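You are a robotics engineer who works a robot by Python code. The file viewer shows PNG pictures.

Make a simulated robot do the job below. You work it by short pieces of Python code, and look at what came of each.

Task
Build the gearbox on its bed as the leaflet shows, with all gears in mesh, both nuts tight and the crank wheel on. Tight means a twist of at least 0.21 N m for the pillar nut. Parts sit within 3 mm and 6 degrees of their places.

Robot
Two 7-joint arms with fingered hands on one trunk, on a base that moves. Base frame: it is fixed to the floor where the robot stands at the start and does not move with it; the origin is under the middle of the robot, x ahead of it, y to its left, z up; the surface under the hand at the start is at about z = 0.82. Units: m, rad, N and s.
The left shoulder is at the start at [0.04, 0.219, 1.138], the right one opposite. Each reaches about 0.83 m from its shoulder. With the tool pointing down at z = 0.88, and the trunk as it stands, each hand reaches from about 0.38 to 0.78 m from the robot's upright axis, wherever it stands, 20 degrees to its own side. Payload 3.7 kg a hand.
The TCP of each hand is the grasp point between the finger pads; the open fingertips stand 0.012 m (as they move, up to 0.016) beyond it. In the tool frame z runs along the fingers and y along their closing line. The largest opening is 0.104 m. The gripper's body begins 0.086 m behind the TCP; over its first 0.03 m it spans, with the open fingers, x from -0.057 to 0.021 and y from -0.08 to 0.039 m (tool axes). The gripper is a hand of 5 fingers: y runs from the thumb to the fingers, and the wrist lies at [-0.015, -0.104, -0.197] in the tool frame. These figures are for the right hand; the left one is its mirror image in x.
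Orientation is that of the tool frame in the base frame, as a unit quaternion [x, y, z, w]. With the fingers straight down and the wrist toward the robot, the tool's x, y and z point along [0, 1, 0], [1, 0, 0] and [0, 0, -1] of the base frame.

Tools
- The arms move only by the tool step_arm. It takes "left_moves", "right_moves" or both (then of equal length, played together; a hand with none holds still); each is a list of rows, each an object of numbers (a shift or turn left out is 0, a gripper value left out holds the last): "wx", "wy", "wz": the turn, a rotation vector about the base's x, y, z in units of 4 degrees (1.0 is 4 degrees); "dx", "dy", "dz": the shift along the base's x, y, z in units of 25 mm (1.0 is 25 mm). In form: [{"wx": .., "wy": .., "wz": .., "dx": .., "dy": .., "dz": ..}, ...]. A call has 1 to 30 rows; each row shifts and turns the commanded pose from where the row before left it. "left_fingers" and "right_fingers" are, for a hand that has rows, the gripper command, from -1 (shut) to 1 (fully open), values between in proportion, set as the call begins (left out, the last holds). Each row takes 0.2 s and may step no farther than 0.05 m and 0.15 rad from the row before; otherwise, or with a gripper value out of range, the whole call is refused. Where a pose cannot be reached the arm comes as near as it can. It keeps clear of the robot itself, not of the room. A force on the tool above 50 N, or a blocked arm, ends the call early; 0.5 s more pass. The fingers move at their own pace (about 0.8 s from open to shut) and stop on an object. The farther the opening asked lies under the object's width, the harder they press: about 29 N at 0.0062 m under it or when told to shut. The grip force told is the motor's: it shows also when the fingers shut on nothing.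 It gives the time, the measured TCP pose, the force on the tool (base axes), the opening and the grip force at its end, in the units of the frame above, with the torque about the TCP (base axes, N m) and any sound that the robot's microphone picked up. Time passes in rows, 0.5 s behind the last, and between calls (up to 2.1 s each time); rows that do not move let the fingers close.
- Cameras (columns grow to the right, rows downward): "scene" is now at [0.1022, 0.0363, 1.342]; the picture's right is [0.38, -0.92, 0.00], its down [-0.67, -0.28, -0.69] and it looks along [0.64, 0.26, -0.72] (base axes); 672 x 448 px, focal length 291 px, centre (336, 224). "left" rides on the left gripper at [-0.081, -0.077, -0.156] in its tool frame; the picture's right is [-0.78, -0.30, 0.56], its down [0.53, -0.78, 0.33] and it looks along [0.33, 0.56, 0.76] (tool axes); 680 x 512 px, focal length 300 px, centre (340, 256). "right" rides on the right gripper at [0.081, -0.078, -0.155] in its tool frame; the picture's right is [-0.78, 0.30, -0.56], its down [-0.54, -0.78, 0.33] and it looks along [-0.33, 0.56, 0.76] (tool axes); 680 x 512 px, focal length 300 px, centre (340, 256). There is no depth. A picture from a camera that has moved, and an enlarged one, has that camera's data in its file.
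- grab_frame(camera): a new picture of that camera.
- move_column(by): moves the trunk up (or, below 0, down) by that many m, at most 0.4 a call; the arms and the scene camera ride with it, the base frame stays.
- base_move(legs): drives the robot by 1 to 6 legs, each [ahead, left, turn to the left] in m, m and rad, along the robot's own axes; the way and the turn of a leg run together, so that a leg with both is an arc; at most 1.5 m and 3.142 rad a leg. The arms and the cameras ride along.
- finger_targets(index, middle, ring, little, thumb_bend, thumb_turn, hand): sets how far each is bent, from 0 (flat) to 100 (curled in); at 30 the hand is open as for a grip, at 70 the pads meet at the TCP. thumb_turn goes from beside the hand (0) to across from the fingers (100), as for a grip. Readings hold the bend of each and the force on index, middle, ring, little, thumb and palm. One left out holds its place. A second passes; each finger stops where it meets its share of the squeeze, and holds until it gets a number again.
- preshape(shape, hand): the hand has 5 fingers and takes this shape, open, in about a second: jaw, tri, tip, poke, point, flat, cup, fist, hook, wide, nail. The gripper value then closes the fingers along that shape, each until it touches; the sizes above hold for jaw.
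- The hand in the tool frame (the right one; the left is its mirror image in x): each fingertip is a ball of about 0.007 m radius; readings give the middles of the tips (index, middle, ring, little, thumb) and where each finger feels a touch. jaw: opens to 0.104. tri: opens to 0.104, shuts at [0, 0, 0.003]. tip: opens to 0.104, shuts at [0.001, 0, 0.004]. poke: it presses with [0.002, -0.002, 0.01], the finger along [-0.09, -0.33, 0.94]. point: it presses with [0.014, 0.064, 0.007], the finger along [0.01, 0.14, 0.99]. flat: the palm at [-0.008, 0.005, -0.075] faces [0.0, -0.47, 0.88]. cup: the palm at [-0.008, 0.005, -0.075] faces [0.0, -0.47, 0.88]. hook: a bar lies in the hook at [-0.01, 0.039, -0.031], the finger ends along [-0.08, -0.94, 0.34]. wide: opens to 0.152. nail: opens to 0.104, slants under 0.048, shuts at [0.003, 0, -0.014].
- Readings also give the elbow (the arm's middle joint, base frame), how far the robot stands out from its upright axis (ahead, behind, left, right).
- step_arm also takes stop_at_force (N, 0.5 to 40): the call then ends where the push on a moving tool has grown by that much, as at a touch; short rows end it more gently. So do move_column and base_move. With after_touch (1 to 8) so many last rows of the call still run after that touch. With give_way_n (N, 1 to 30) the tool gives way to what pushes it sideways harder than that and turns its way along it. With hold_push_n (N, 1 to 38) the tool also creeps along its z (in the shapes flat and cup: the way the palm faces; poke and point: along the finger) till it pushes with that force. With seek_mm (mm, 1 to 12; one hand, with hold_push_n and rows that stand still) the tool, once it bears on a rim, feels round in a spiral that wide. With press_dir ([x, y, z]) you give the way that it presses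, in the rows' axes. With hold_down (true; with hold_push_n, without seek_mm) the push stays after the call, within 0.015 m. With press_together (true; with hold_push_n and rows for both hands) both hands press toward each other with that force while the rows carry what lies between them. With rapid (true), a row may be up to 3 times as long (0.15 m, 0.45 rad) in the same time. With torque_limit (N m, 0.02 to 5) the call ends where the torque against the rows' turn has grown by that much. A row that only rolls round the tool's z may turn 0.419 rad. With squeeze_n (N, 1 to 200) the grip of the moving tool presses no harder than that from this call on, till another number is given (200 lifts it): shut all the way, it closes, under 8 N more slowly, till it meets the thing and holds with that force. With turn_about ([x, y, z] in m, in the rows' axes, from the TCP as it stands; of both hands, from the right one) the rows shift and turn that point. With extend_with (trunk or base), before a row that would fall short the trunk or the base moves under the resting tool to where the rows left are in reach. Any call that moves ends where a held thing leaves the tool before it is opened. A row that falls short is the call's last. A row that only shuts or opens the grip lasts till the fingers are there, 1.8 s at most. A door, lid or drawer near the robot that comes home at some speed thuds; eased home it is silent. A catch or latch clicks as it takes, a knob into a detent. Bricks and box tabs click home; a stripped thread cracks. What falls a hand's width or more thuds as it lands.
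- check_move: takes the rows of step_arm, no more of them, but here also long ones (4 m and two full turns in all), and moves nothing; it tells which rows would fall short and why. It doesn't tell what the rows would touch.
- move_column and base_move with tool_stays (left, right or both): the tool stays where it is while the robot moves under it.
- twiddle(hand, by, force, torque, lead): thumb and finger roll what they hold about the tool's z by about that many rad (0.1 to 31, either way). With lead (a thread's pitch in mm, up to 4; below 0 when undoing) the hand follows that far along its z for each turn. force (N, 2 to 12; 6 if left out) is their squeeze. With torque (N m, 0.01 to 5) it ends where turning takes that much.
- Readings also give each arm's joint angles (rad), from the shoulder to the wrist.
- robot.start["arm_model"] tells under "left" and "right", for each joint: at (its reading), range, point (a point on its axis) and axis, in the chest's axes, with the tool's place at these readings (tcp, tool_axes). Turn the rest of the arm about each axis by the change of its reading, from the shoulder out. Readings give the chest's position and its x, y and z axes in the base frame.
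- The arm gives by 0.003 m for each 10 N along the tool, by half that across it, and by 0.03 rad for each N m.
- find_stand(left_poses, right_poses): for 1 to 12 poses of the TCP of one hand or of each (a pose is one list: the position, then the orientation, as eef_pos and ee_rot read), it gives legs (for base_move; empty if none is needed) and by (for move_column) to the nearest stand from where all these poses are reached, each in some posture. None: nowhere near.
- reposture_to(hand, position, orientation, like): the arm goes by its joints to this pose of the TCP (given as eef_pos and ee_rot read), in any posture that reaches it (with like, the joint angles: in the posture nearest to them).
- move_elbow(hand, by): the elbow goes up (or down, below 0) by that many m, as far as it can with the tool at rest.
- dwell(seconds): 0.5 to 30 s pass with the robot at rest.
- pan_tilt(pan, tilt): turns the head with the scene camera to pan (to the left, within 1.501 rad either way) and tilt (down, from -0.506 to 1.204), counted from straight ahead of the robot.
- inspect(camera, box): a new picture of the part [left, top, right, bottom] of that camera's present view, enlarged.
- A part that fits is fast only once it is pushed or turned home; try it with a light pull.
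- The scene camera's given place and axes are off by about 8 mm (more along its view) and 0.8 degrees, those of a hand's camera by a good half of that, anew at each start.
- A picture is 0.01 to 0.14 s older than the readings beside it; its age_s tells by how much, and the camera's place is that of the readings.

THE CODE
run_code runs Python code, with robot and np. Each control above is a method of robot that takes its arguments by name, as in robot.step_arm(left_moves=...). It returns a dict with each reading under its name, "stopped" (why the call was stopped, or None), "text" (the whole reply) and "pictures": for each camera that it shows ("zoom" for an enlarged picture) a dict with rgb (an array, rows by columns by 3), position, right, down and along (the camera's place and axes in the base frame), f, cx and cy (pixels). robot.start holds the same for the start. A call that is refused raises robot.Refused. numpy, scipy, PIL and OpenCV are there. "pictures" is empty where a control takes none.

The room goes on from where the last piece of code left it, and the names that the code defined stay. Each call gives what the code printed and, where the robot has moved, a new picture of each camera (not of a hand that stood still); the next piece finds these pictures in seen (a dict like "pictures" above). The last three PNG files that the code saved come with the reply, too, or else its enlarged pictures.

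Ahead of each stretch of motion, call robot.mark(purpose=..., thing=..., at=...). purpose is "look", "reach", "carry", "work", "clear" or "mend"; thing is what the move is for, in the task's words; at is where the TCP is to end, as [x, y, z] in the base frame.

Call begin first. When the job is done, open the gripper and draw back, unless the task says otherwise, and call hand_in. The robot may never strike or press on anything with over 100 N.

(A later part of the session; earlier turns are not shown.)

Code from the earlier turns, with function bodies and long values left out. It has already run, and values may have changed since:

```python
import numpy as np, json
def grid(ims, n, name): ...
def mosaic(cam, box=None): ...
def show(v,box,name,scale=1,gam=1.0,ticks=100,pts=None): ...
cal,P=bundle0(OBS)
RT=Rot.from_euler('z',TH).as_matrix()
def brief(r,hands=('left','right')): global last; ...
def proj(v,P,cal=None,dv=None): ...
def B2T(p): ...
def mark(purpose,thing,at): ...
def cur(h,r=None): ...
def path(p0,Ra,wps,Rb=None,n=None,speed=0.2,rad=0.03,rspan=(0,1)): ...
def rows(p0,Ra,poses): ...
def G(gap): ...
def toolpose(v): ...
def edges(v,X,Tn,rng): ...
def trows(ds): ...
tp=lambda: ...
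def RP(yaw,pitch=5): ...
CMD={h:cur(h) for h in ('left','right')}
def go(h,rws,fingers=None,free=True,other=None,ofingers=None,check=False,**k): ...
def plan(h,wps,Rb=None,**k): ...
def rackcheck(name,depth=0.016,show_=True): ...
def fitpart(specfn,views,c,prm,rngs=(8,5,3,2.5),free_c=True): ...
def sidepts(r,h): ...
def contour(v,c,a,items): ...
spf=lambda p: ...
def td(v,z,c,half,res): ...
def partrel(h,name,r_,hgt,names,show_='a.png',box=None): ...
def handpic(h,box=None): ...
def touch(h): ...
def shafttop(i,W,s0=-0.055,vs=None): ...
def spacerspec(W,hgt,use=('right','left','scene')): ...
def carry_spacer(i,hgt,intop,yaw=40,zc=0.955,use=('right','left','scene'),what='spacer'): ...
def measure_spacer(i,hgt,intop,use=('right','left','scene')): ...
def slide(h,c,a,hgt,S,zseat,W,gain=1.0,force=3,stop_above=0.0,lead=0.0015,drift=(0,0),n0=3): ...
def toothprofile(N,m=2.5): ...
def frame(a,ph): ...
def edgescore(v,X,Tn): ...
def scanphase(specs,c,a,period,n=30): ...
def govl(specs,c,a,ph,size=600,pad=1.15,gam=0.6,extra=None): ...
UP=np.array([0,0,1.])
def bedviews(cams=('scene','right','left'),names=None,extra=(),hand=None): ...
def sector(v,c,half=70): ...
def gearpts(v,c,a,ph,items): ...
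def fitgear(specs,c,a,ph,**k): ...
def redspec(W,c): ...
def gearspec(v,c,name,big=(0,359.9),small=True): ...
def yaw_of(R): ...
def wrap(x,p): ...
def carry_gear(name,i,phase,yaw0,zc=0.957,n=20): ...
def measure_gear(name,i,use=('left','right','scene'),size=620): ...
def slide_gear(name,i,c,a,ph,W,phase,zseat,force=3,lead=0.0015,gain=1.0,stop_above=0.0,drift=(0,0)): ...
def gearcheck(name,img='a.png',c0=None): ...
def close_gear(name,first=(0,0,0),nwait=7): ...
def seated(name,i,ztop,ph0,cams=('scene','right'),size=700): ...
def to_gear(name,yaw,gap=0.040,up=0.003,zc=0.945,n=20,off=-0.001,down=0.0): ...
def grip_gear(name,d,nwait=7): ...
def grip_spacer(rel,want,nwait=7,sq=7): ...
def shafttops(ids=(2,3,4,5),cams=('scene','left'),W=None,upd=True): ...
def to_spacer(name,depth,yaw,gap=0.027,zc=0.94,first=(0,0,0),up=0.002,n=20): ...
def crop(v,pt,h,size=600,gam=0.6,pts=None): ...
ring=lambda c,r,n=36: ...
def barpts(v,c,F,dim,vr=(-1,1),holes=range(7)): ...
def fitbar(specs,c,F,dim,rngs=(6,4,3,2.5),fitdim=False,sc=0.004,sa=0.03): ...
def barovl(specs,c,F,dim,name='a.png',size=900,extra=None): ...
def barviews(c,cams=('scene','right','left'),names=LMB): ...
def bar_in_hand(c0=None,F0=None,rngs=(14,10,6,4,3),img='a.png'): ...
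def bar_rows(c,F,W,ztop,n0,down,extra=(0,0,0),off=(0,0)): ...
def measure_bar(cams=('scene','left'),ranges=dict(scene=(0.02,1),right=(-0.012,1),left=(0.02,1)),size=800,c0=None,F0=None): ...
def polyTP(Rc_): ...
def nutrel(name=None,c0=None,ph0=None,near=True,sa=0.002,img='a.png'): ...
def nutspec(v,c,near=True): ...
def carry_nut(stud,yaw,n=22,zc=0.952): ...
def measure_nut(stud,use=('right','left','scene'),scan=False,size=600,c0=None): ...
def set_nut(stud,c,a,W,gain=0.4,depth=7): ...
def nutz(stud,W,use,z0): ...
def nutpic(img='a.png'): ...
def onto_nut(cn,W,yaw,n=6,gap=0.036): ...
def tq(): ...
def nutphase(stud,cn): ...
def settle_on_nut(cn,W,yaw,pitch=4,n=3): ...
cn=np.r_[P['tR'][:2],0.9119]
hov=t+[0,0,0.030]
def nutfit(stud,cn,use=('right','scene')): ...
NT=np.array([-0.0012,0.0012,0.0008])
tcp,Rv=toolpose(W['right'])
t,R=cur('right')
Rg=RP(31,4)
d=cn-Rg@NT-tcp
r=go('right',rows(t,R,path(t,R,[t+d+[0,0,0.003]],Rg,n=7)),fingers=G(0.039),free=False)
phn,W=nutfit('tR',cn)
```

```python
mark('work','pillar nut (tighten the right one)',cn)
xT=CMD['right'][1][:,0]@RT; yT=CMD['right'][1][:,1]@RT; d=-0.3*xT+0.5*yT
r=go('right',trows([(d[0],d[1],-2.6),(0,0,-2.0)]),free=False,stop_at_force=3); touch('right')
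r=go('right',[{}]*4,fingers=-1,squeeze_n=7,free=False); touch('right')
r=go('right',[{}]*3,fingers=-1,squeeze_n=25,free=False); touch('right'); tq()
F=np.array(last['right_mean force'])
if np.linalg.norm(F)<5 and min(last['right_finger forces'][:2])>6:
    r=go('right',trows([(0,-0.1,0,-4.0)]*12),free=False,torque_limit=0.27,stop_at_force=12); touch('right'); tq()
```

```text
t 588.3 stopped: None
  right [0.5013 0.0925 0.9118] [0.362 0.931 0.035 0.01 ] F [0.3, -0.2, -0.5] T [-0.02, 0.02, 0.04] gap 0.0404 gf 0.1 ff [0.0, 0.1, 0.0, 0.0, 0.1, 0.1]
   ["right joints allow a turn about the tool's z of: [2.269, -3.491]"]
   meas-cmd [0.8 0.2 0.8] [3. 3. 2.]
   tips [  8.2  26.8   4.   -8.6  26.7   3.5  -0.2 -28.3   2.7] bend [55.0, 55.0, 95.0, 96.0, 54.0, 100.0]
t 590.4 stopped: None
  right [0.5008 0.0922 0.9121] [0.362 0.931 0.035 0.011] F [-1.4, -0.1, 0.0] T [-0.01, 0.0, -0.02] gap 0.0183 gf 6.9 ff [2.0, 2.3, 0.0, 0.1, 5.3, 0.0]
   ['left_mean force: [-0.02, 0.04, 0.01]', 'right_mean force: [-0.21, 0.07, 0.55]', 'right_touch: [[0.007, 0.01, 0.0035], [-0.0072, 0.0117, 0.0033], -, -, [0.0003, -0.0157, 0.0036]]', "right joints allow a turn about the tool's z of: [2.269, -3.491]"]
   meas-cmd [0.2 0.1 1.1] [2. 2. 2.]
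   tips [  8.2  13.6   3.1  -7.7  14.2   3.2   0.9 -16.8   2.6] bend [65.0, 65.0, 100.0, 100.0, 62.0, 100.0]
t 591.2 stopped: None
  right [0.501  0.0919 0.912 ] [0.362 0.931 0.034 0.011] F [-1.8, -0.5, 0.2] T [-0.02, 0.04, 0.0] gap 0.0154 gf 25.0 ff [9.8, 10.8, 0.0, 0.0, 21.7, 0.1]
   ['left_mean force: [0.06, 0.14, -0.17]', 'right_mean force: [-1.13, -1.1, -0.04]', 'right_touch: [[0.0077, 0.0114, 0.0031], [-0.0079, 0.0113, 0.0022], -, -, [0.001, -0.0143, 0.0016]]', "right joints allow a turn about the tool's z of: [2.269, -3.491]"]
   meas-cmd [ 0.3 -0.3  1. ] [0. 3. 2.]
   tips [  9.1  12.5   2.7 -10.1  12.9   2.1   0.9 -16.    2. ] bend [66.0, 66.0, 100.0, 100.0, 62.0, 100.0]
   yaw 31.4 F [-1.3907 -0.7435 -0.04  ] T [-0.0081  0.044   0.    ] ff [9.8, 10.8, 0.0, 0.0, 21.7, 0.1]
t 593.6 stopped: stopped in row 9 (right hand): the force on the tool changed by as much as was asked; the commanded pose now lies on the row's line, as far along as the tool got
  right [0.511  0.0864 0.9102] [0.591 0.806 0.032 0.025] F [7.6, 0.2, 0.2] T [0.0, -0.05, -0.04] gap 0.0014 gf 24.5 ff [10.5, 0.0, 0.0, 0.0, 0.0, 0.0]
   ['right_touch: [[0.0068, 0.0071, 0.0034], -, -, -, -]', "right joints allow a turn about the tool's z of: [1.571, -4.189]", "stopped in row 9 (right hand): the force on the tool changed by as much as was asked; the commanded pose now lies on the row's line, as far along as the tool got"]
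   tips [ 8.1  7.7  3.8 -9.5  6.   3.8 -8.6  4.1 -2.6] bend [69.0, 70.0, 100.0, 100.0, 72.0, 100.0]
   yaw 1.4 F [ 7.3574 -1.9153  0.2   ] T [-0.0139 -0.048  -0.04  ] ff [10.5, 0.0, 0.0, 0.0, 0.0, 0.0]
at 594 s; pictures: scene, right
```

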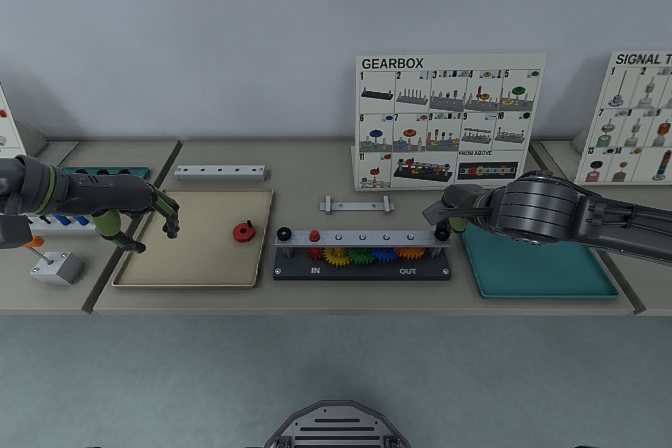

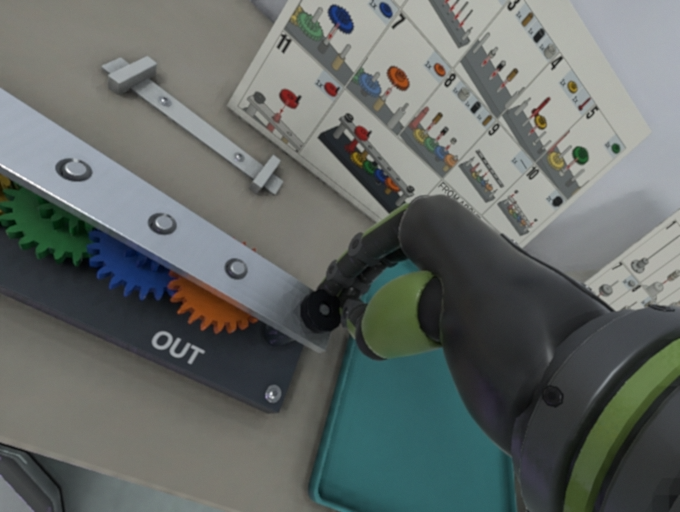

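```python
mark('mend','pillar nut (regrip the right one)',cn)
t,R=CMD['right']; print(B2T(t))
r=go('right',trows([(2,-1.5,1),(1,-0.5,5),(0,0,7),(0,0,4)]),free=False); touch('right')
t,R=CMD['right']; Rg=RP(12,4); tg=cn-Rg@NT+[0,0,0.016]
r=go('right',plan('right',[tg],Rg,n=4),fingers=G(0.039),squeeze_n=200,free=False); touch('right')
phn,W=nutfit('tR',cn)
```

```text
[   7.75 -156.5   910.2 ]
t 594.9 stopped: None
  right [0.5086 0.0868 0.9292] [0.588 0.808 0.031 0.024] F [-0.7, -0.1, -0.3] T [0.04, -0.03, 0.0] gap 0.0 gf 25.8 ff [0.0, 0.0, 0.0, 0.0, 0.0, 0.0]
   ["right joints allow a turn about the tool's z of: [1.745, -4.014]"]
   meas-cmd [-5.2  3.   2. ] [0. 3. 7.]
   tips [ 3.6 -6.2 -0.9 -8.1  6.6  4.7 -7.2  4.9 -3.4] bend [74.0, 70.0, 100.0, 100.0, 74.0, 100.0]
t 596.3 stopped: None
  right [0.4931 0.0941 0.9309] [0.512 0.858 0.028 0.019] F [-0.8, 0.0, -1.0] T [-0.01, 0.02, 0.0] gap 0.0378 gf 0.1 ff [0.0, 0.1, 0.1, 0.0, 0.1, 0.0]
   ["right joints allow a turn about the tool's z of: [1.745, -4.014]"]
   meas-cmd [-5.7  3.1  2.3] [-4.  1.  4.]
   tips [  8.8  25.7   4.2  -7.9  27.    3.9  -0.1 -28.3   3. ] bend [55.0, 55.0, 95.0, 96.0, 55.0, 100.0]
scene dv [ 0.2  0.   0.2  0.   0.1 -0. ] {'sfl': 0.0, 'sfr': 0.1, 'OUT': 0.1, 'IN': 0.0}
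right dv [ 0.2  0.1  0.6  0.   0.5 -0.7] {'sfr': 0.5, 'OUT': 0.5}
left dv [-0.3 -0.2  0.3  0.3 -0.6  0. ] {'sfl': 0.3, 'IN': 0.3}
fit median |res| 0.48 inliers 0.88
top [   0.61 -148.83  911.54] bottom [   0.42 -148.64  896.44] lean [ 0.73 -0.73] phase 4.811964034791953 stud [  -0.11 -148.12  909.87] inhand [-6.3341  5.475  20.8914] yaw 12.238523875131483
best [   0.53 -148.73  911.63] phase 24.1 rel [-6.2185  5.4222 20.7942] axis rel [-5.4856  4.9423 20.4926]
at 596 s; pictures: scene, right, a.png
```

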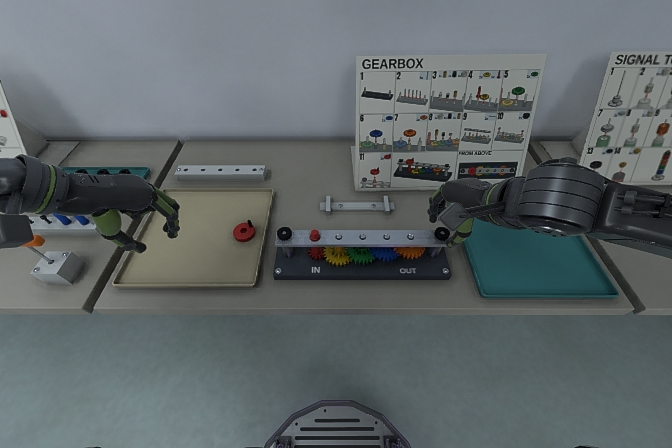

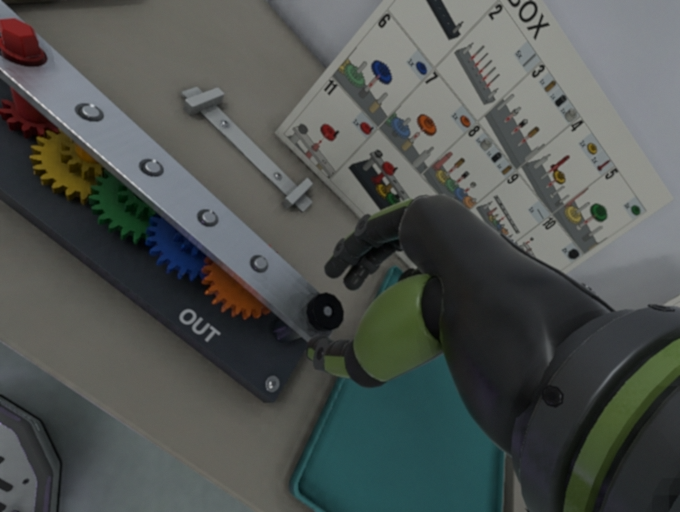

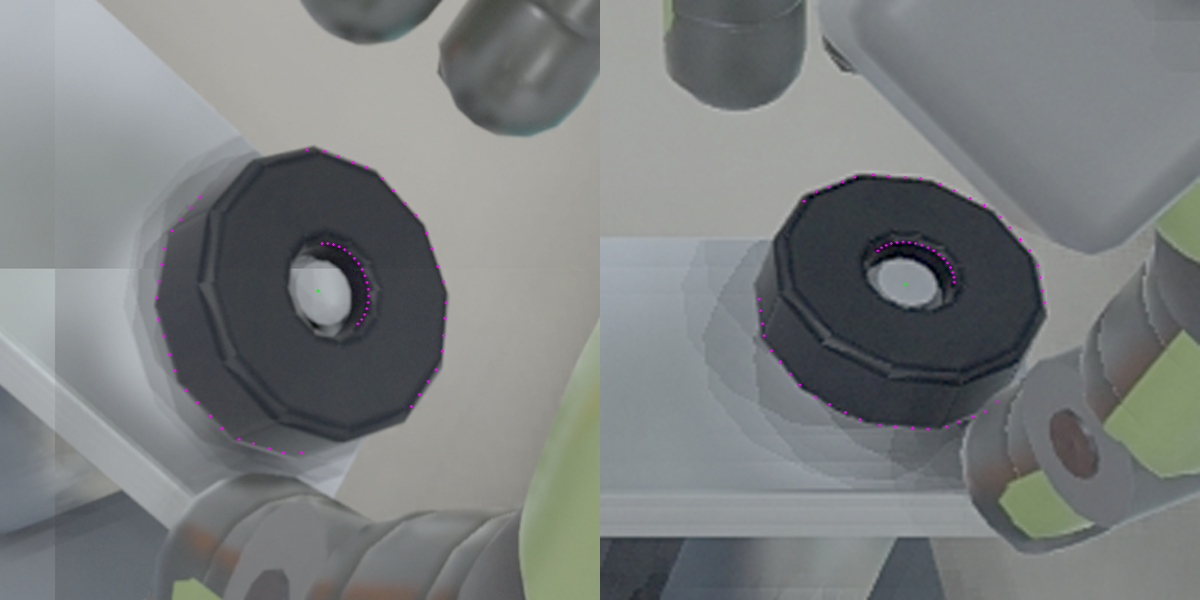

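```python
CMD['right']=cur('right')
NT=np.array([-0.0017,0.0012,0.0004])
mark('work','pillar nut (tighten the right one)',cn)
tcp,Rv=toolpose(W['right']); t,R=cur('right'); Rg=RP(2.5,4); d=cn-Rg@NT-tcp
r=go('right',rows(t,R,path(t,R,[t+d+[0,0,0.010],t+d+[0,0,0.002]],Rg,n=6,rad=0.006,rspan=(0,0.7))),free=False,stop_at_force=4); touch('right')
phn,W=nutfit('tR',cn)
```

```text
t 597.9 stopped: None
  right [0.5012 0.0942 0.91  ] [0.581 0.813 0.029 0.018] F [-0.7, 0.6, 1.2] T [-0.03, -0.02, -0.01] gap 0.0378 gf 0.1 ff [0.1, 0.0, 0.0, 0.1, 0.1, 0.1]
   ["right joints allow a turn about the tool's z of: [1.571, -4.189]"]
   meas-cmd [ 1.8  0.3 -3.1] [4. 2. 5.]
   tips [  8.8  25.7   4.2  -7.9  27.    3.9  -0.1 -28.3   3. ] bend [55.0, 55.0, 95.0, 96.0, 55.0, 100.0]
scene dv [ 0.1  0.1  0.2 -0.   0.1 -0. ] {'sfl': 0.1, 'sfr': 0.1, 'OUT': 0.1, 'IN': 0.1}
right dv [-0.2  0.4  0.5 -0.5 -0.5 -1.4] {'sfr': 0.7, 'OUT': 0.9}
left dv [-0.3 -0.2  0.3  0.3 -0.6 -0. ] {'sfl': 0.3, 'IN': 0.3}
fit median |res| 0.27 inliers 0.93
top [  -0.31 -148.08  912.72] bottom [  -0.75 -147.53  897.64] lean [ 1.66 -2.12] phase 24.22022720048907 stud [  -0.11 -148.12  909.87] inhand [-3.1215  0.4615 -1.5336] yaw 2.6546669165959593
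best [  -0.33 -148.07  912.75] phase 24.0 rel [-3.1077  0.4397 -1.5571] axis rel [-3.169   0.6008 -0.6992]
at 598 s; pictures: scene, right, a.png
```

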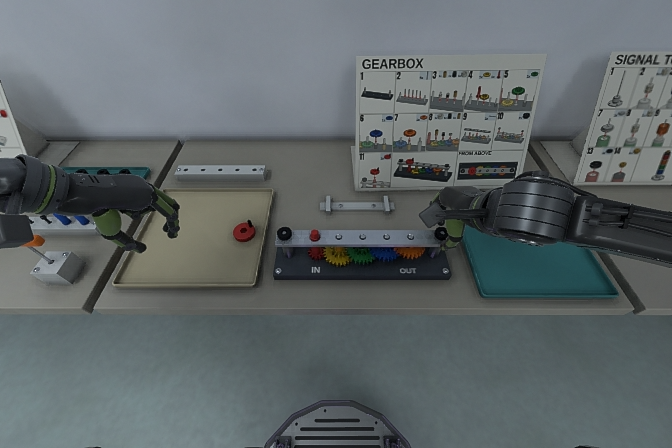

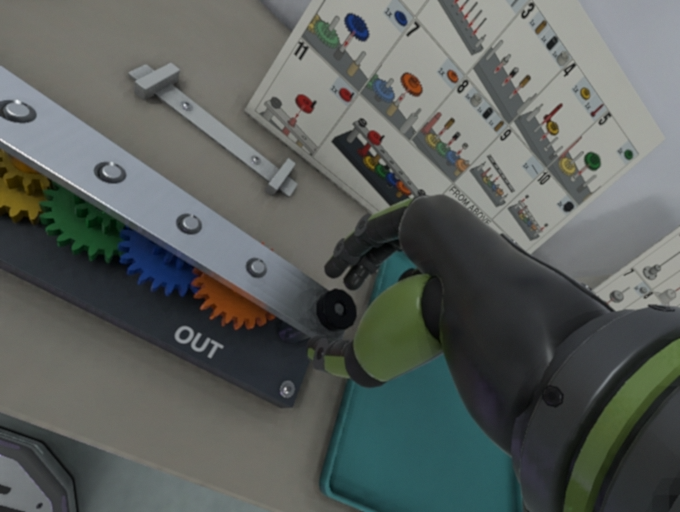

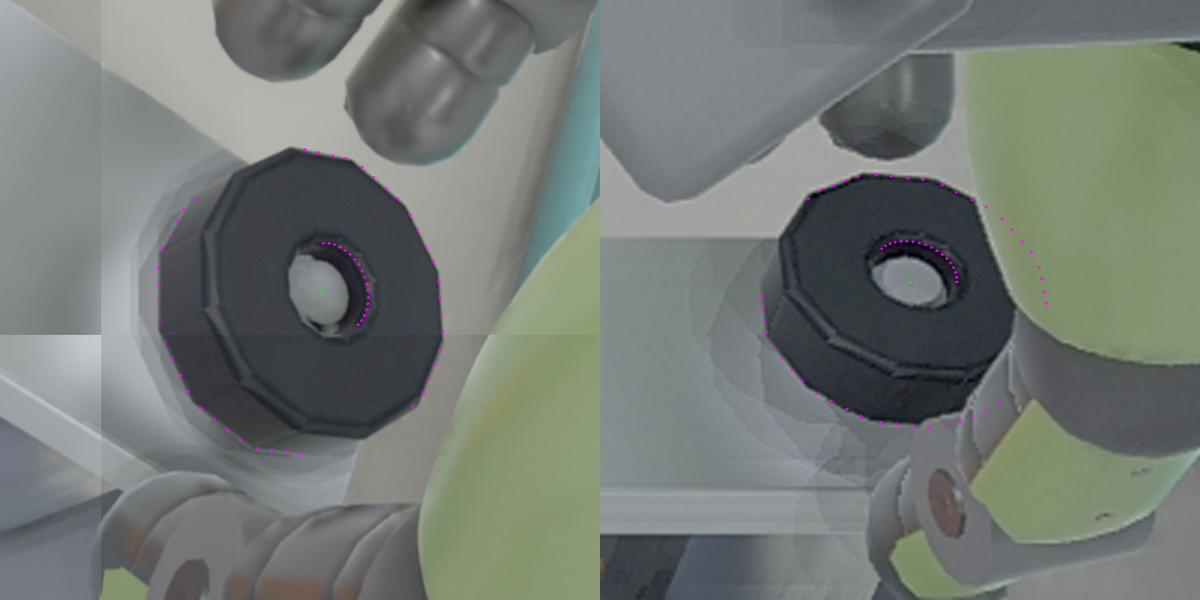

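```python
xT=CMD['right'][1][:,0]@RT; yT=CMD['right'][1][:,1]@RT; d=-1.5*xT-0.5*yT
r=go('right',trows([(d[0],d[1],0.6)])+[{}]*3,fingers=-1,squeeze_n=7,free=False); touch('right')
r=go('right',[{}]*3,fingers=-1,squeeze_n=25,free=False); touch('right'); tq()
def state():
    R=cur('right')[1]; F=R.T@np.array(last.get('right_mean force',last['right_contact_force'])); T=last['right_ft_torque'][2]
    print('   yaw %.1f Ftool'%yaw_of(R),np.round(F,1),'Tz',T,'thumb x %.1f'%(last['right_fingertips'][4][0]*1000),'ff',last['right_finger forces']); return F,T
F,T=state()
```

```text
t 599.8 stopped: None
  right [0.5004 0.0926 0.911 ] [0.581 0.813 0.029 0.017] F [-0.3, 0.2, 0.3] T [0.0, -0.02, 0.03] gap 0.0219 gf 6.2 ff [2.7, 2.7, 0.0, 0.0, 5.5, 0.1]
   ['left_mean force: [0.22, 0.16, -0.23]', 'right_mean force: [-0.24, 0.63, 0.07]', 'right_touch: [[0.0058, 0.0123, 0.0045], [-0.0079, 0.0133, 0.0031], -, -, [-0.0001, -0.0139, 0.0034]]', "right joints allow a turn about the tool's z of: [1.571, -4.014]"]
   meas-cmd [ 1.   0.5 -2.7] [6. 3. 5.]
   tips [  8.8  17.    4.3  -9.2  17.4   3.8  -0.1 -20.6   3.1] bend [63.0, 62.0, 100.0, 100.0, 61.0, 100.0]
t 600.6 stopped: None
  right [0.4999 0.0925 0.9107] [0.579 0.814 0.028 0.017] F [-1.3, 0.3, 0.1] T [-0.02, 0.06, 0.05] gap 0.0197 gf 24.9 ff [11.4, 11.1, 0.0, 0.0, 22.9, 0.1]
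   ['left_mean force: [-0.07, -0.27, -0.25]', 'right_mean force: [-1.28, 0.7, 0.38]', 'right_touch: [[0.0053, 0.0124, 0.0028], [-0.0062, 0.0136, 0.0033], -, -, [-0.0008, -0.013, 0.0023]]', "right joints allow a turn about the tool's z of: [1.571, -4.014]"]
   meas-cmd [ 0.5  0.5 -3. ] [ 5.  5. 10.]
   tips [  8.9  16.2   2.9 -10.1  16.6   2.7  -0.2 -17.9   2.4] bend [64.0, 63.0, 100.0, 100.0, 62.0, 100.0]
   yaw 3.0 F [-1.0357  1.0275  0.38  ] T [-0.0026  0.0632  0.05  ] ff [11.4, 11.1, 0.0, 0.0, 22.9, 0.1]
   yaw 3.0 Ftool [ 1.1 -1.  -0.4] Tz 0.05 thumb x -0.2 ff [11.4, 11.1, 0.0, 0.0, 22.9, 0.1]
at 601 s; pictures: scene, right
```

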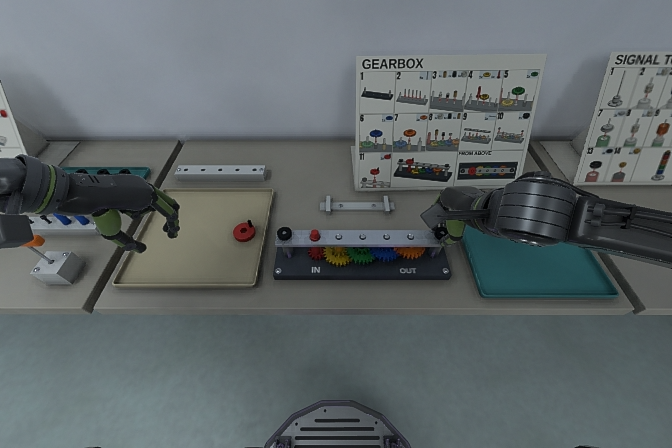

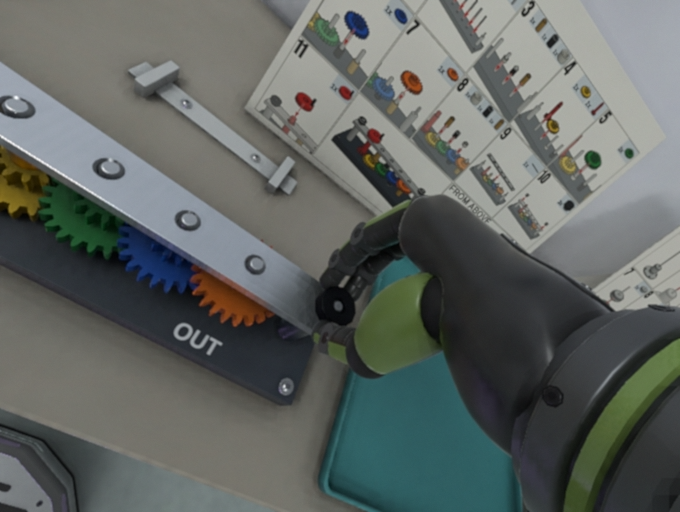

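```python
for k in range(5):
    R=cur('right')[1]; sh=np.clip((F[0]-(1.0+4*max(T,0)))*0.2,-0.5,0.7); d=sh*(R[:,0]@RT)
    r=go('right',trows([(d[0],d[1],0,-4.0),(0,0,0,-4.0)]),free=False,torque_limit=float(max(0.04,0.31-T)),stop_at_force=8); touch('right')
    F,T=state()
    if T>=0.28 or r['stopped'] or not(-2<F[0]<6.5): break
```

```text
t 601.4 stopped: None
  right [0.4987 0.0927 0.911 ] [0.635 0.771 0.029 0.021] F [-2.7, 3.4, 0.8] T [0.01, 0.03, 0.11] gap 0.0183 gf 25.2 ff [11.5, 11.5, 0.0, 0.0, 22.9, 0.1]
   ['right_touch: [[0.0065, 0.0123, 0.0019], [-0.0071, 0.0131, 0.003], -, -, [-0.0017, -0.0136, 0.0034]]', "right joints allow a turn about the tool's z of: [1.571, -4.189]"]
   meas-cmd [-0.6  1.1 -2.7] [ 4. -2.  8.]
   tips [  9.6  14.8   3.6  -8.2  17.2   3.7  -2.  -17.6   3.1] bend [64.0, 62.0, 100.0, 100.0, 62.0, 100.0]
   yaw -5.1 Ftool [ 3.9 -1.9 -0.9] Tz 0.11 thumb x -2.0 ff [11.5, 11.5, 0.0, 0.0, 22.9, 0.1]
t 602.4 stopped: None
  right [0.5    0.0944 0.912 ] [0.686 0.727 0.028 0.023] F [-2.8, 4.7, 0.2] T [0.0, 0.02, 0.13] gap 0.018 gf 25.0 ff [11.7, 11.0, 0.0, 0.0, 22.8, 0.0]
   ['right_touch: [[0.0047, 0.0104, 0.0034], [-0.0072, 0.0136, 0.0039], -, -, [-0.004, -0.0129, 0.0032]]', "right joints allow a turn about the tool's z of: [1.396, -4.363]"]
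   meas-cmd [ 1.   1.9 -1.7] [ 4. -4. 13.]
   tips [  8.9  14.6   2.7  -8.9  17.6   4.2  -4.4 -18.2   2.2] bend [65.0, 62.0, 100.0, 100.0, 62.0, 100.0]
   yaw -12.8 Ftool [ 4.9 -2.5 -0.4] Tz 0.13 thumb x -4.4 ff [11.7, 11.0, 0.0, 0.0, 22.8, 0.0]
t 603.3 stopped: None
  right [0.5003 0.0945 0.9121] [0.734 0.678 0.026 0.025] F [0.3, 3.4, 0.2] T [0.03, 0.06, 0.26] gap 0.018 gf 24.7 ff [12.4, 11.8, 0.0, 0.0, 22.0, 0.0]
   ['right_touch: [[0.0066, 0.0105, 0.0031], [-0.0079, 0.0139, 0.0033], -, -, [-0.0032, -0.0129, 0.0029]]', "right joints allow a turn about the tool's z of: [1.222, -4.538]"]
   meas-cmd [ 1.2  1.2 -1.6] [ 3. -4. 15.]
   tips [  8.9  14.6   2.7  -8.9  17.6   4.2  -3.  -18.2   1.8] bend [65.0, 62.0, 100.0, 100.0, 62.0, 100.0]
   yaw -20.7 Ftool [ 3.4  0.  -0.2] Tz 0.26 thumb x -3.0 ff [12.4, 11.8, 0.0, 0.0, 22.0, 0.0]
t 604.6 stopped: stopped in row 2 (right hand): the force on the tool changed by as much as was asked; the commanded pose now lies on the row's line, as far along as the tool got
  right [0.5043 0.0972 0.9134] [0.78  0.624 0.031 0.026] F [6.0, 5.3, -0.2] T [0.02, -0.01, 0.06] gap 0.0093 gf 24.9 ff [0.0, 11.0, 0.0, 0.1, 0.0, 0.1]
   ['right_touch: [-, [-0.0114, 0.0102, 0.004], -, -, -]', "right joints allow a turn about the tool's z of: [1.047, -4.712]", "stopped in row 2 (right hand): the force on the tool changed by as much as was asked; the commanded pose now lies on the row's line, as far along as the tool got"]
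   tips [  9.5   7.1   2.9 -11.2  13.7   4.   11.6  -1.   -1.7] bend [70.0, 66.0, 100.0, 100.0, 69.0, 97.0]
   yaw -28.8 Ftool [6.5 4.7 0.7] Tz 0.06 thumb x 11.6 ff [0.0, 11.0, 0.0, 0.1, 0.0, 0.1]
at 605 s; pictures: scene, right
```

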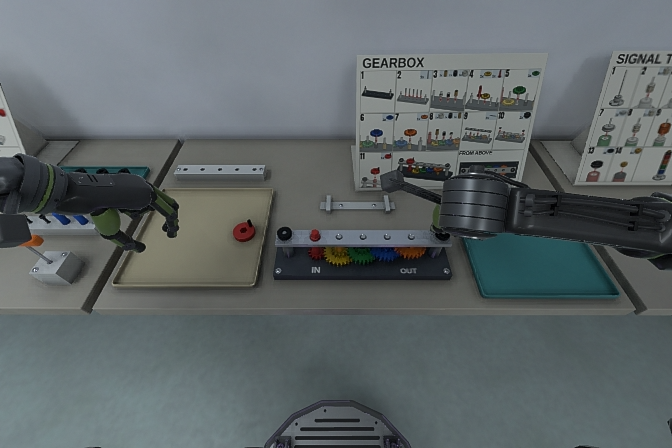

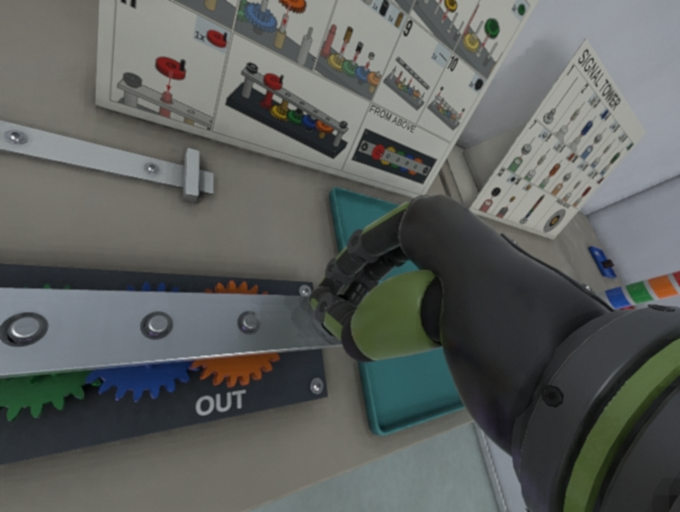

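```python
mark('mend','pillar nut (regrip the right one to confirm its tightness)',cn)
f=np.array(last['right_contact_force'])@RT; f=f[:2]/np.linalg.norm(f[:2])
r=go('right',trows([(2.5*f[0],2.5*f[1],1),(1.5*f[0],1.5*f[1],5),(0,0,7),(0,0,3)]),free=False); touch('right')
CMD['right']=cur('right')
t,R=CMD['right']; Rg=RP(8,4); tg=cn-Rg@NT+[0,0,0.016]
r=go('right',plan('right',[tg],Rg,n=7),fingers=G(0.039),squeeze_n=200,free=False); touch('right')
phn,W=nutfit('tR',cn)
```

```text
t 606.1 stopped: stopped in row 4 (right hand): the held thing left the tool; the commanded pose is now the measured one
  right [0.507  0.0971 0.9251] [0.781 0.623 0.029 0.026] F [0.4, -0.1, 0.1] T [0.01, 0.0, 0.01] gap 0.0 gf 25.1 ff [0.0, 0.0, 0.0, 0.0, 0.0, 0.0]
   ["right joints allow a turn about the tool's z of: [1.047, -4.712]", 'stopped in row 4 (right hand): the held thing left the tool; the commanded pose is now the measured one']
   tips [ 9.9  1.2  0.3 -9.8 -5.2 -3.7  2.6 11.5 -5.4] bend [72.0, 75.0, 100.0, 100.0, 80.0, 100.0]
t 608.0 stopped: None
  right [0.4974 0.0924 0.9279] [0.545 0.838 0.033 0.018] F [0.5, -0.3, -0.1] T [0.0, -0.02, 0.01] gap 0.0389 gf 0.0 ff [0.0, 0.0, 0.0, 0.0, 0.0, 0.1]
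   ["right joints allow a turn about the tool's z of: [1.745, -4.014]"]
   meas-cmd [-2.1 -0.4 -0.3] [ 6. -4. -3.]
   tips [  8.8  26.8   3.5  -9.5  25.8   3.8   0.4 -27.7   3. ] bend [55.0, 55.0, 95.0, 96.0, 56.0, 100.0]
scene dv [ 0.1  0.1  0.2 -0.   0.1 -0. ] {'sfl': 0.1, 'sfr': 0.1, 'OUT': 0.0, 'IN': 0.1}
right dv [-0.2  0.4  0.5 -0.7 -0.1 -0.6] {'sfr': 0.4, 'OUT': 0.6}
left dv [-0.1  0.4  0.1 -0.3 -0.5 -0.5] {'sfl': 0.3, 'IN': 0.2}
fit median |res| 0.43 inliers 0.92
top [   0.34 -148.66  911.91] bottom [   0.11 -148.52  896.82] lean [ 0.88 -0.54] phase 13.144643370913721 stud [  -0.11 -148.12  909.87] inhand [-2.8089  1.4508 16.9582] yaw 7.71784070057195
best [   0.45 -148.73  911.69] phase 13.7 rel [-2.8931  1.5254 17.1896] axis rel [-2.2087  1.0689 16.9468]
at 608 s; pictures: scene, right, a.png
```

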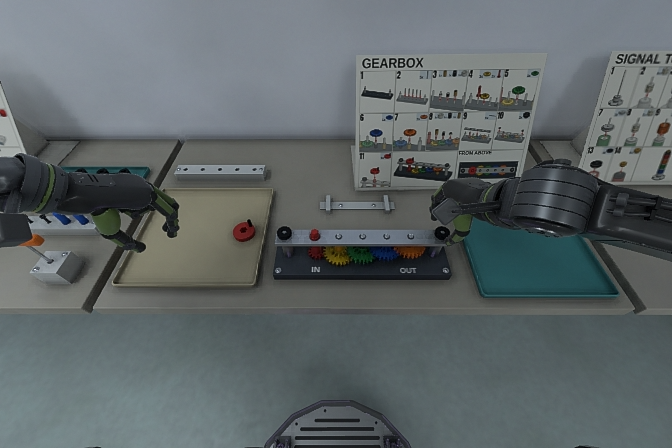

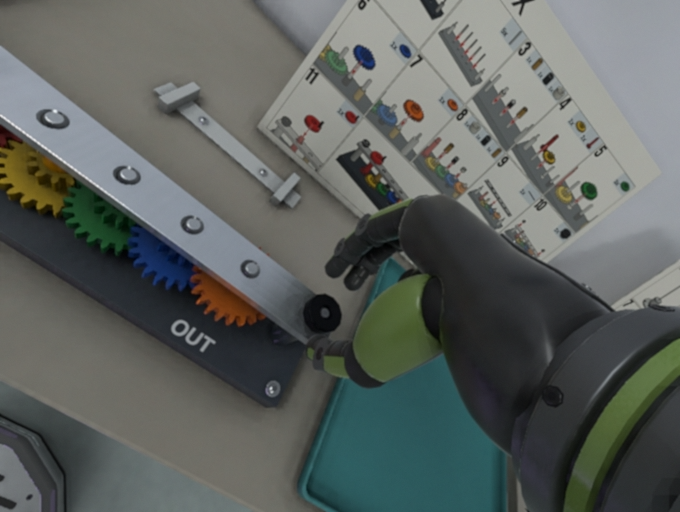

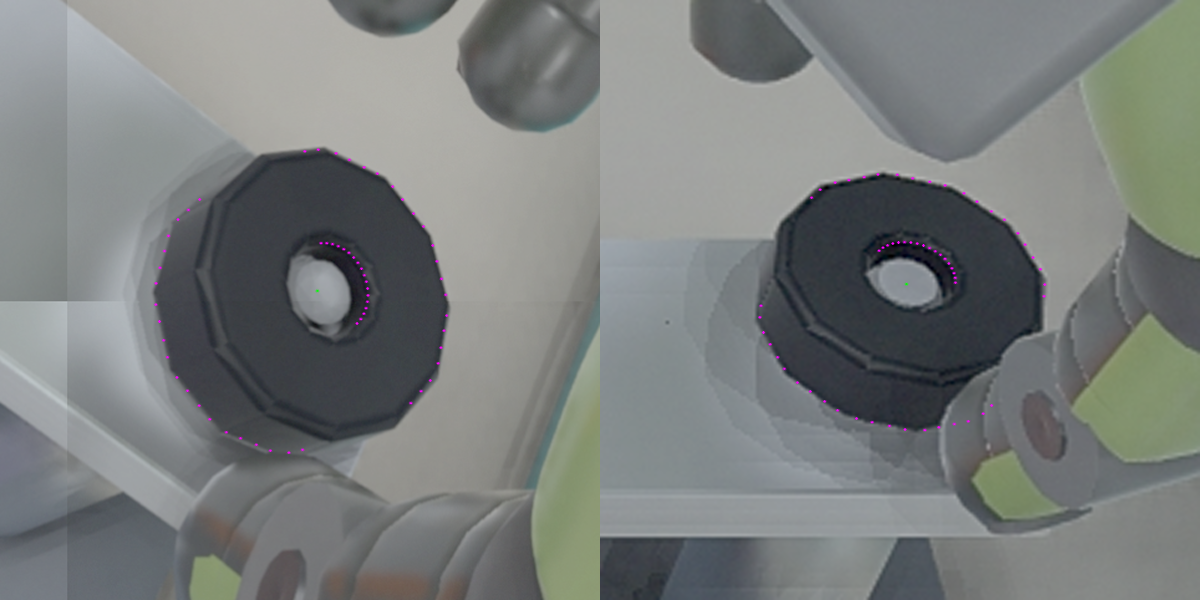

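```python
mark('work','pillar nut (confirm the right one is tight)',cn)
NT=np.array([-0.0014,0.0010,0.0002])
tcp,Rv=toolpose(W['right']); t,R=cur('right'); Rg=RP(20.5,4); d=cn-Rg@NT-tcp
r=go('right',rows(t,R,path(t,R,[t+d+[0,0,0.010],t+d+[0,0,0.0015]],Rg,n=6,rad=0.006,rspan=(0,0.7))),free=False,stop_at_force=4); touch('right')
phn,W=nutfit('tR',cn)
```

```text
t 609.4 stopped: None
  right [0.4994 0.0934 0.9133] [0.449 0.893 0.031 0.014] F [-0.1, -0.9, -0.2] T [-0.01, -0.01, -0.02] gap 0.0389 gf 0.1 ff [0.0, 0.0, 0.1, 0.1, 0.0, 0.0]
   ["right joints allow a turn about the tool's z of: [1.92, -3.84]"]
   meas-cmd [-1.   0.9  0.3] [ 9. -0. -3.]
   tips [  8.8  26.8   3.5  -9.5  25.8   3.8   0.4 -27.7   3. ] bend [55.0, 55.0, 95.0, 96.0, 56.0, 100.0]
scene dv [ 0.2 -0.   0.1  0.   0.1 -0. ] {'sfl': 0.0, 'sfr': 0.1, 'OUT': 0.1, 'IN': 0.1}
right dv [-0.5 -0.1  0.   0.1 -0.9  0.2] {'sfr': 0.2, 'OUT': 0.2}
left dv [-0.   0.5  0.1 -0.3 -0.5 -0.5] {'sfl': 0.3, 'IN': 0.2}
fit median |res| 0.14 inliers 0.98
top [  -0.05 -148.39  912.4 ] bottom [  -0.42 -148.15  897.31] lean [ 1.39 -0.93] phase 13.19420620672174 stud [  -0.11 -148.12  909.87] inhand [-2.4766  0.5845  1.6094] yaw 20.471858188310627
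best [   0.01 -148.38  912.32] phase 13.1 rel [-2.4874  0.6356  1.6926] axis rel [-2.1952  0.585   2.1109]
at 609 s; pictures: scene, right, a.png
```

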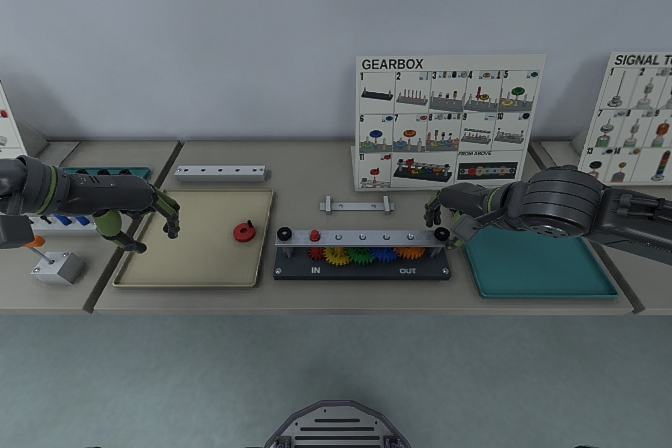

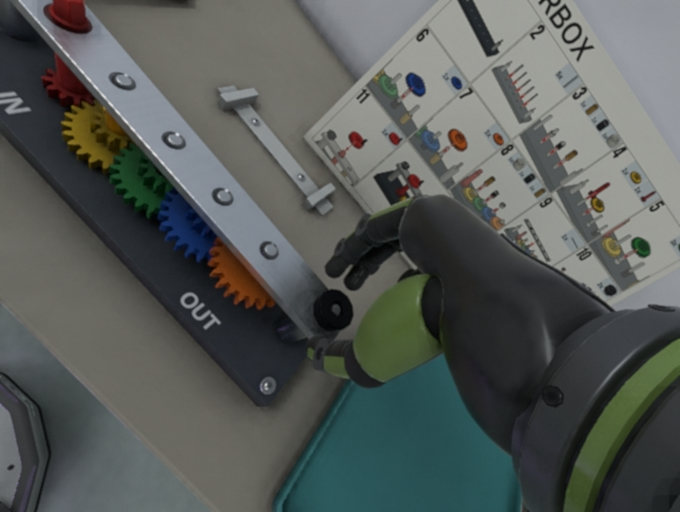

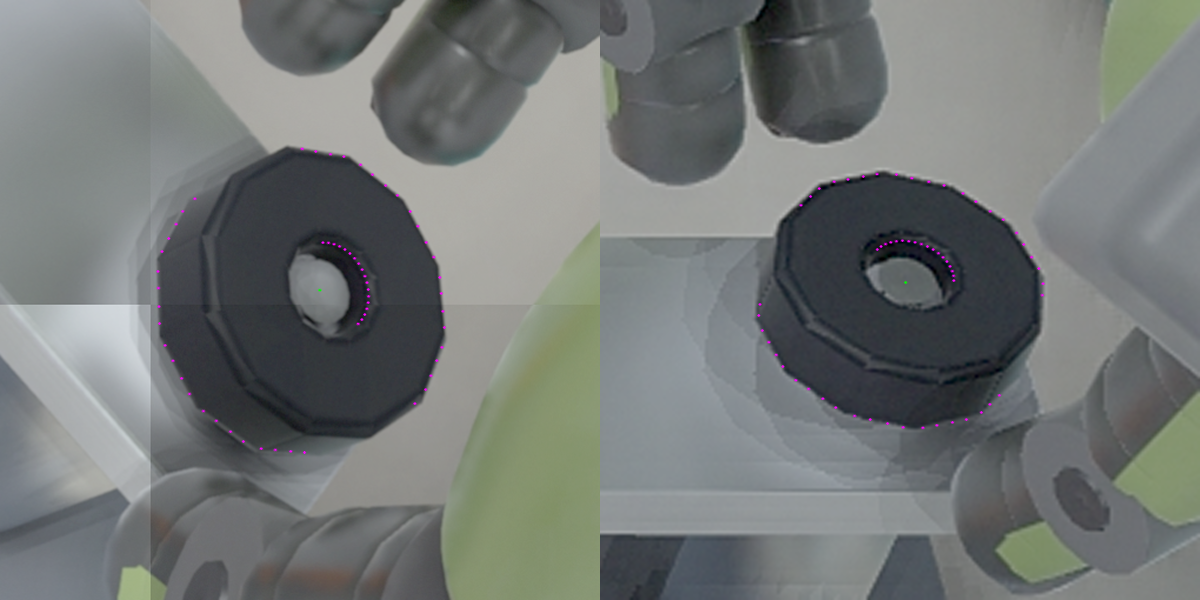

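```python
xT=CMD['right'][1][:,0]@RT; yT=CMD['right'][1][:,1]@RT; d=-1.0*xT-0.3*yT
r=go('right',trows([(d[0],d[1],-2.3)]),free=False,stop_at_force=3); touch('right')
r=go('right',[{}]*3,fingers=-1,squeeze_n=7,free=False); touch('right')
r=go('right',[{}]*3,fingers=-1,squeeze_n=25,free=False); touch('right'); F,T=state()
tp=np.array(last['right_fingertips'])*1000; wsum=tp[:2,1].mean()-tp[4,1]; print('width',wsum)
if np.linalg.norm(F)<4 and wsum>32:
    R=cur('right')[1]; d=-0.1*(R[:,0]@RT)
    r=go('right',trows([(d[0],d[1],0,-3.7)]*6),free=False,torque_limit=0.26,stop_at_force=10); touch('right'); F,T=state()
    Ts=[T]
    for k in range(3):
        q=robot.grab_frame(camera='right'); Ts.append(q.get('right_ft_torque',[0,0,np.nan])[2])
    print(Ts)
```

```text
t 610.1 stopped: None
  right [0.5005 0.0924 0.9102] [0.449 0.893 0.031 0.016] F [0.3, 0.3, 0.2] T [0.0, 0.01, 0.0] gap 0.0389 gf 0.0 ff [0.0, 0.0, 0.0, 0.0, 0.0, 0.0]
   ["right joints allow a turn about the tool's z of: [1.92, -3.84]"]
   meas-cmd [-0.3  0.7 -0.5] [ 7. -3. -3.]
   tips [  8.8  26.8   3.5  -9.5  25.8   3.8   0.4 -27.7   3. ] bend [55.0, 55.0, 95.0, 96.0, 56.0, 100.0]
t 611.8 stopped: None
  right [0.5006 0.0936 0.9109] [0.448 0.893 0.031 0.015] F [-1.3, 2.5, 3.9] T [-0.03, -0.01, 0.07] gap 0.0158 gf 5.3 ff [0.7, 0.4, 0.1, 0.0, 3.0, 0.0]
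   ['left_mean force: [-0.26, 0.07, 0.11]', 'right_mean force: [0.06, 0.19, 2.09]', 'right_touch: [[0.0074, 0.0094, 0.0034], [-0.0075, 0.0118, 0.004], -, -, [0.0004, -0.0135, 0.0024]]', "right joints allow a turn about the tool's z of: [1.92, -3.84]"]
   meas-cmd [0.1 1.8 0.2] [ 8. -2. -1.]
   tips [  8.9  10.7   4.7  -9.   15.    3.3   1.2 -16.5   2.7] bend [67.0, 64.0, 96.0, 97.0, 63.0, 100.0]
t 612.8 stopped: None
  right [0.4972 0.0958 0.9109] [0.446 0.894 0.031 0.015] F [-4.8, 4.4, 0.9] T [-0.01, -0.01, 0.06] gap 0.013 gf 25.1 ff [11.8, 12.9, 0.0, 0.0, 21.1, 0.1]
   ['left_mean force: [0.05, -0.1, -0.04]', 'right_mean force: [-3.54, 3.48, 1.49]', 'right_touch: [[0.0067, 0.0085, 0.0023], [-0.0101, 0.0125, 0.0031], -, -, [0.0018, -0.0113, 0.0023]]', "right joints allow a turn about the tool's z of: [1.92, -3.84]"]
   meas-cmd [-2.6  4.8  0.2] [ 8. -2.  4.]
   tips [  7.5   9.1   2.9 -11.1  13.5   2.8   2.3 -13.5   2. ] bend [70.0, 65.0, 100.0, 100.0, 64.0, 100.0]
   yaw 20.9 Ftool [ 4.9 -0.6 -1.5] Tz 0.06 thumb x 2.3 ff [11.8, 12.9, 0.0, 0.0, 21.1, 0.1]
width 24.8
at 613 s; pictures: scene, right
```

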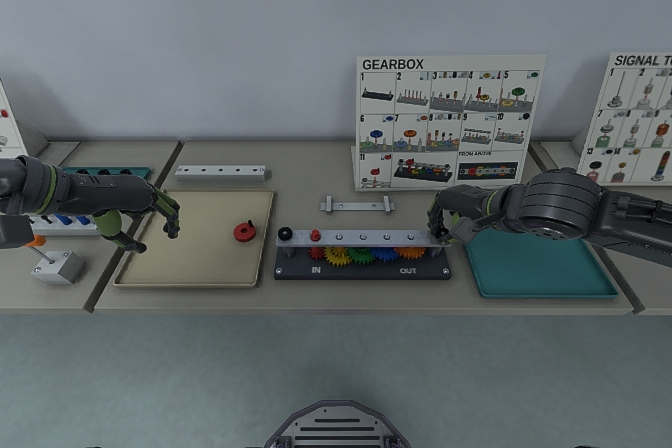

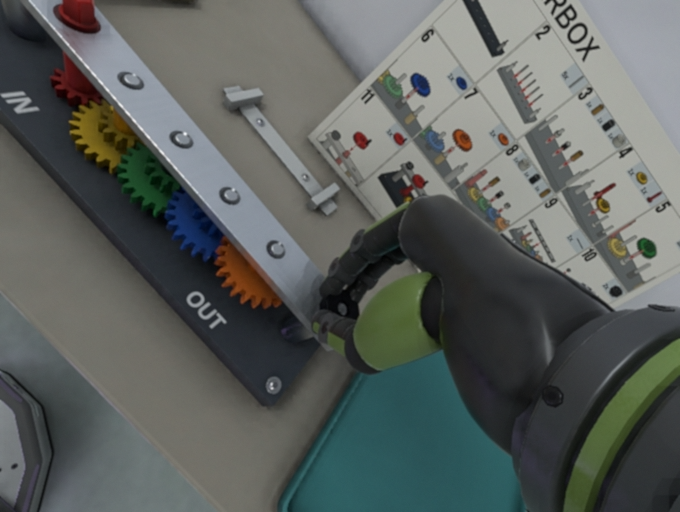

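```python
a1=mosaic('right',[290,255,385,365]); a2=mosaic('scene',[415,205,475,255]); a2['dv']=W['scene']['dv']; m=proj(a2,P['tR'])
t,R=cur('right'); tw=[t+R@np.array(last['right_fingertips'][k]) for k in (0,1,4)]
a1['dv']=np.zeros(6)
grid([show(a1,[1780,1580,2280,2080],None,scale=1.6,gam=0.5,ticks=0,pts=[tuple(q) for q in proj(a1,np.array(tw))]),show(a2,[m[0]-100,m[1]-110,m[0]+100,m[1]+90],None,scale=4,gam=0.5,ticks=0)],2,'a.png')
```

```text
at 613 s; pictures: a.png
```

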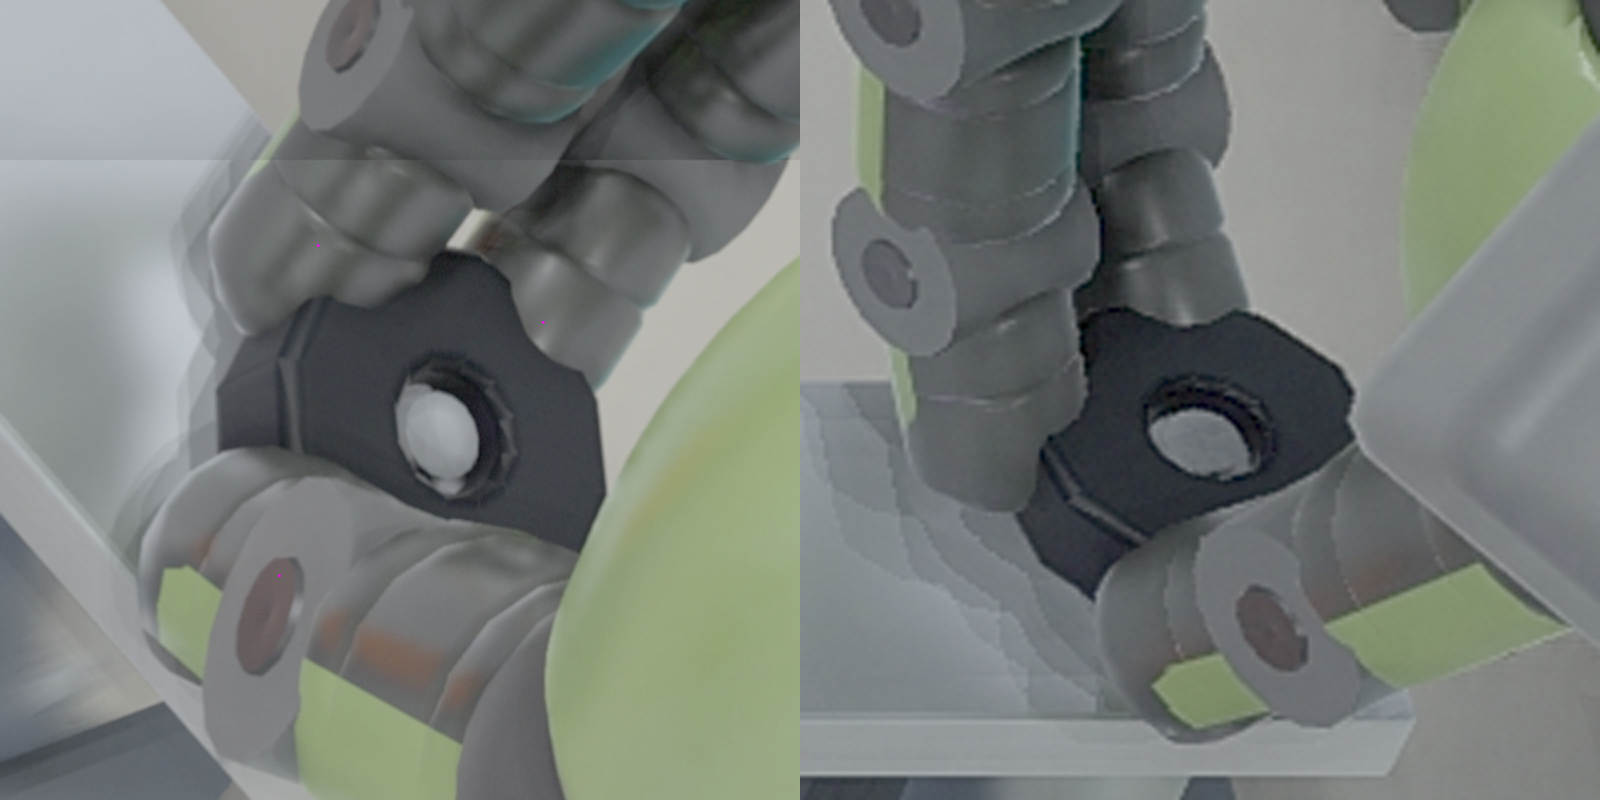

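```python
mark('mend','pillar nut (close on the right one anew)',cn)
r=go('right',trows([(0,0,0.4)])+[{}]*2,fingers=G(0.037),free=False); touch('right')
phn,W=nutfit('tR',cn)
```

```text
t 615.6 stopped: None
  right [0.5013 0.0906 0.9105] [0.448 0.893 0.033 0.017] F [0.0, 0.4, -0.3] T [0.0, 0.0, 0.0] gap 0.0375 gf 0.1 ff [0.0, 0.0, 0.1, 0.0, 0.0, 0.0]
   ['left_mean force: [0.12, 0.2, -0.16]', 'right_mean force: [-0.07, -0.44, -0.58]', "right joints allow a turn about the tool's z of: [1.92, -3.84]"]
   meas-cmd [-0.1 -1.3 -0.6] [ 8. -7. -1.]
   tips [  8.5  25.2   3.5  -9.6  26.8   4.3  -0.3 -27.4   3. ] bend [56.0, 56.0, 95.0, 97.0, 56.0, 100.0]
scene dv [ 0.2  0.   0.1 -0.   0.1 -0. ] {'sfl': 0.0, 'sfr': 0.1, 'OUT': 0.1, 'IN': 0.1}
right dv [-0.6  0.3  0.1 -0.4 -1.1 -0.4] {'sfr': 0.2, 'OUT': 0.3}
left dv [-0.2  0.1 -0.3  0.  -0.6 -0. ] {'sfl': 0.2, 'IN': 0.2}
fit median |res| 0.15 inliers 0.96
top [   0.58 -148.75  911.56] bottom [   0.41 -148.63  896.46] lean [ 0.66 -0.46] phase 13.752860249576182 stud [  -0.11 -148.12  909.87] inhand [-0.3764  1.9425  0.3836] yaw 20.620537727084663
best [   0.57 -148.7   911.55] phase 13.6 rel [-0.3287  1.9391  0.3868] axis rel [0.4578 1.535  0.0099]
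at 616 s; pictures: scene, right, a.png
```

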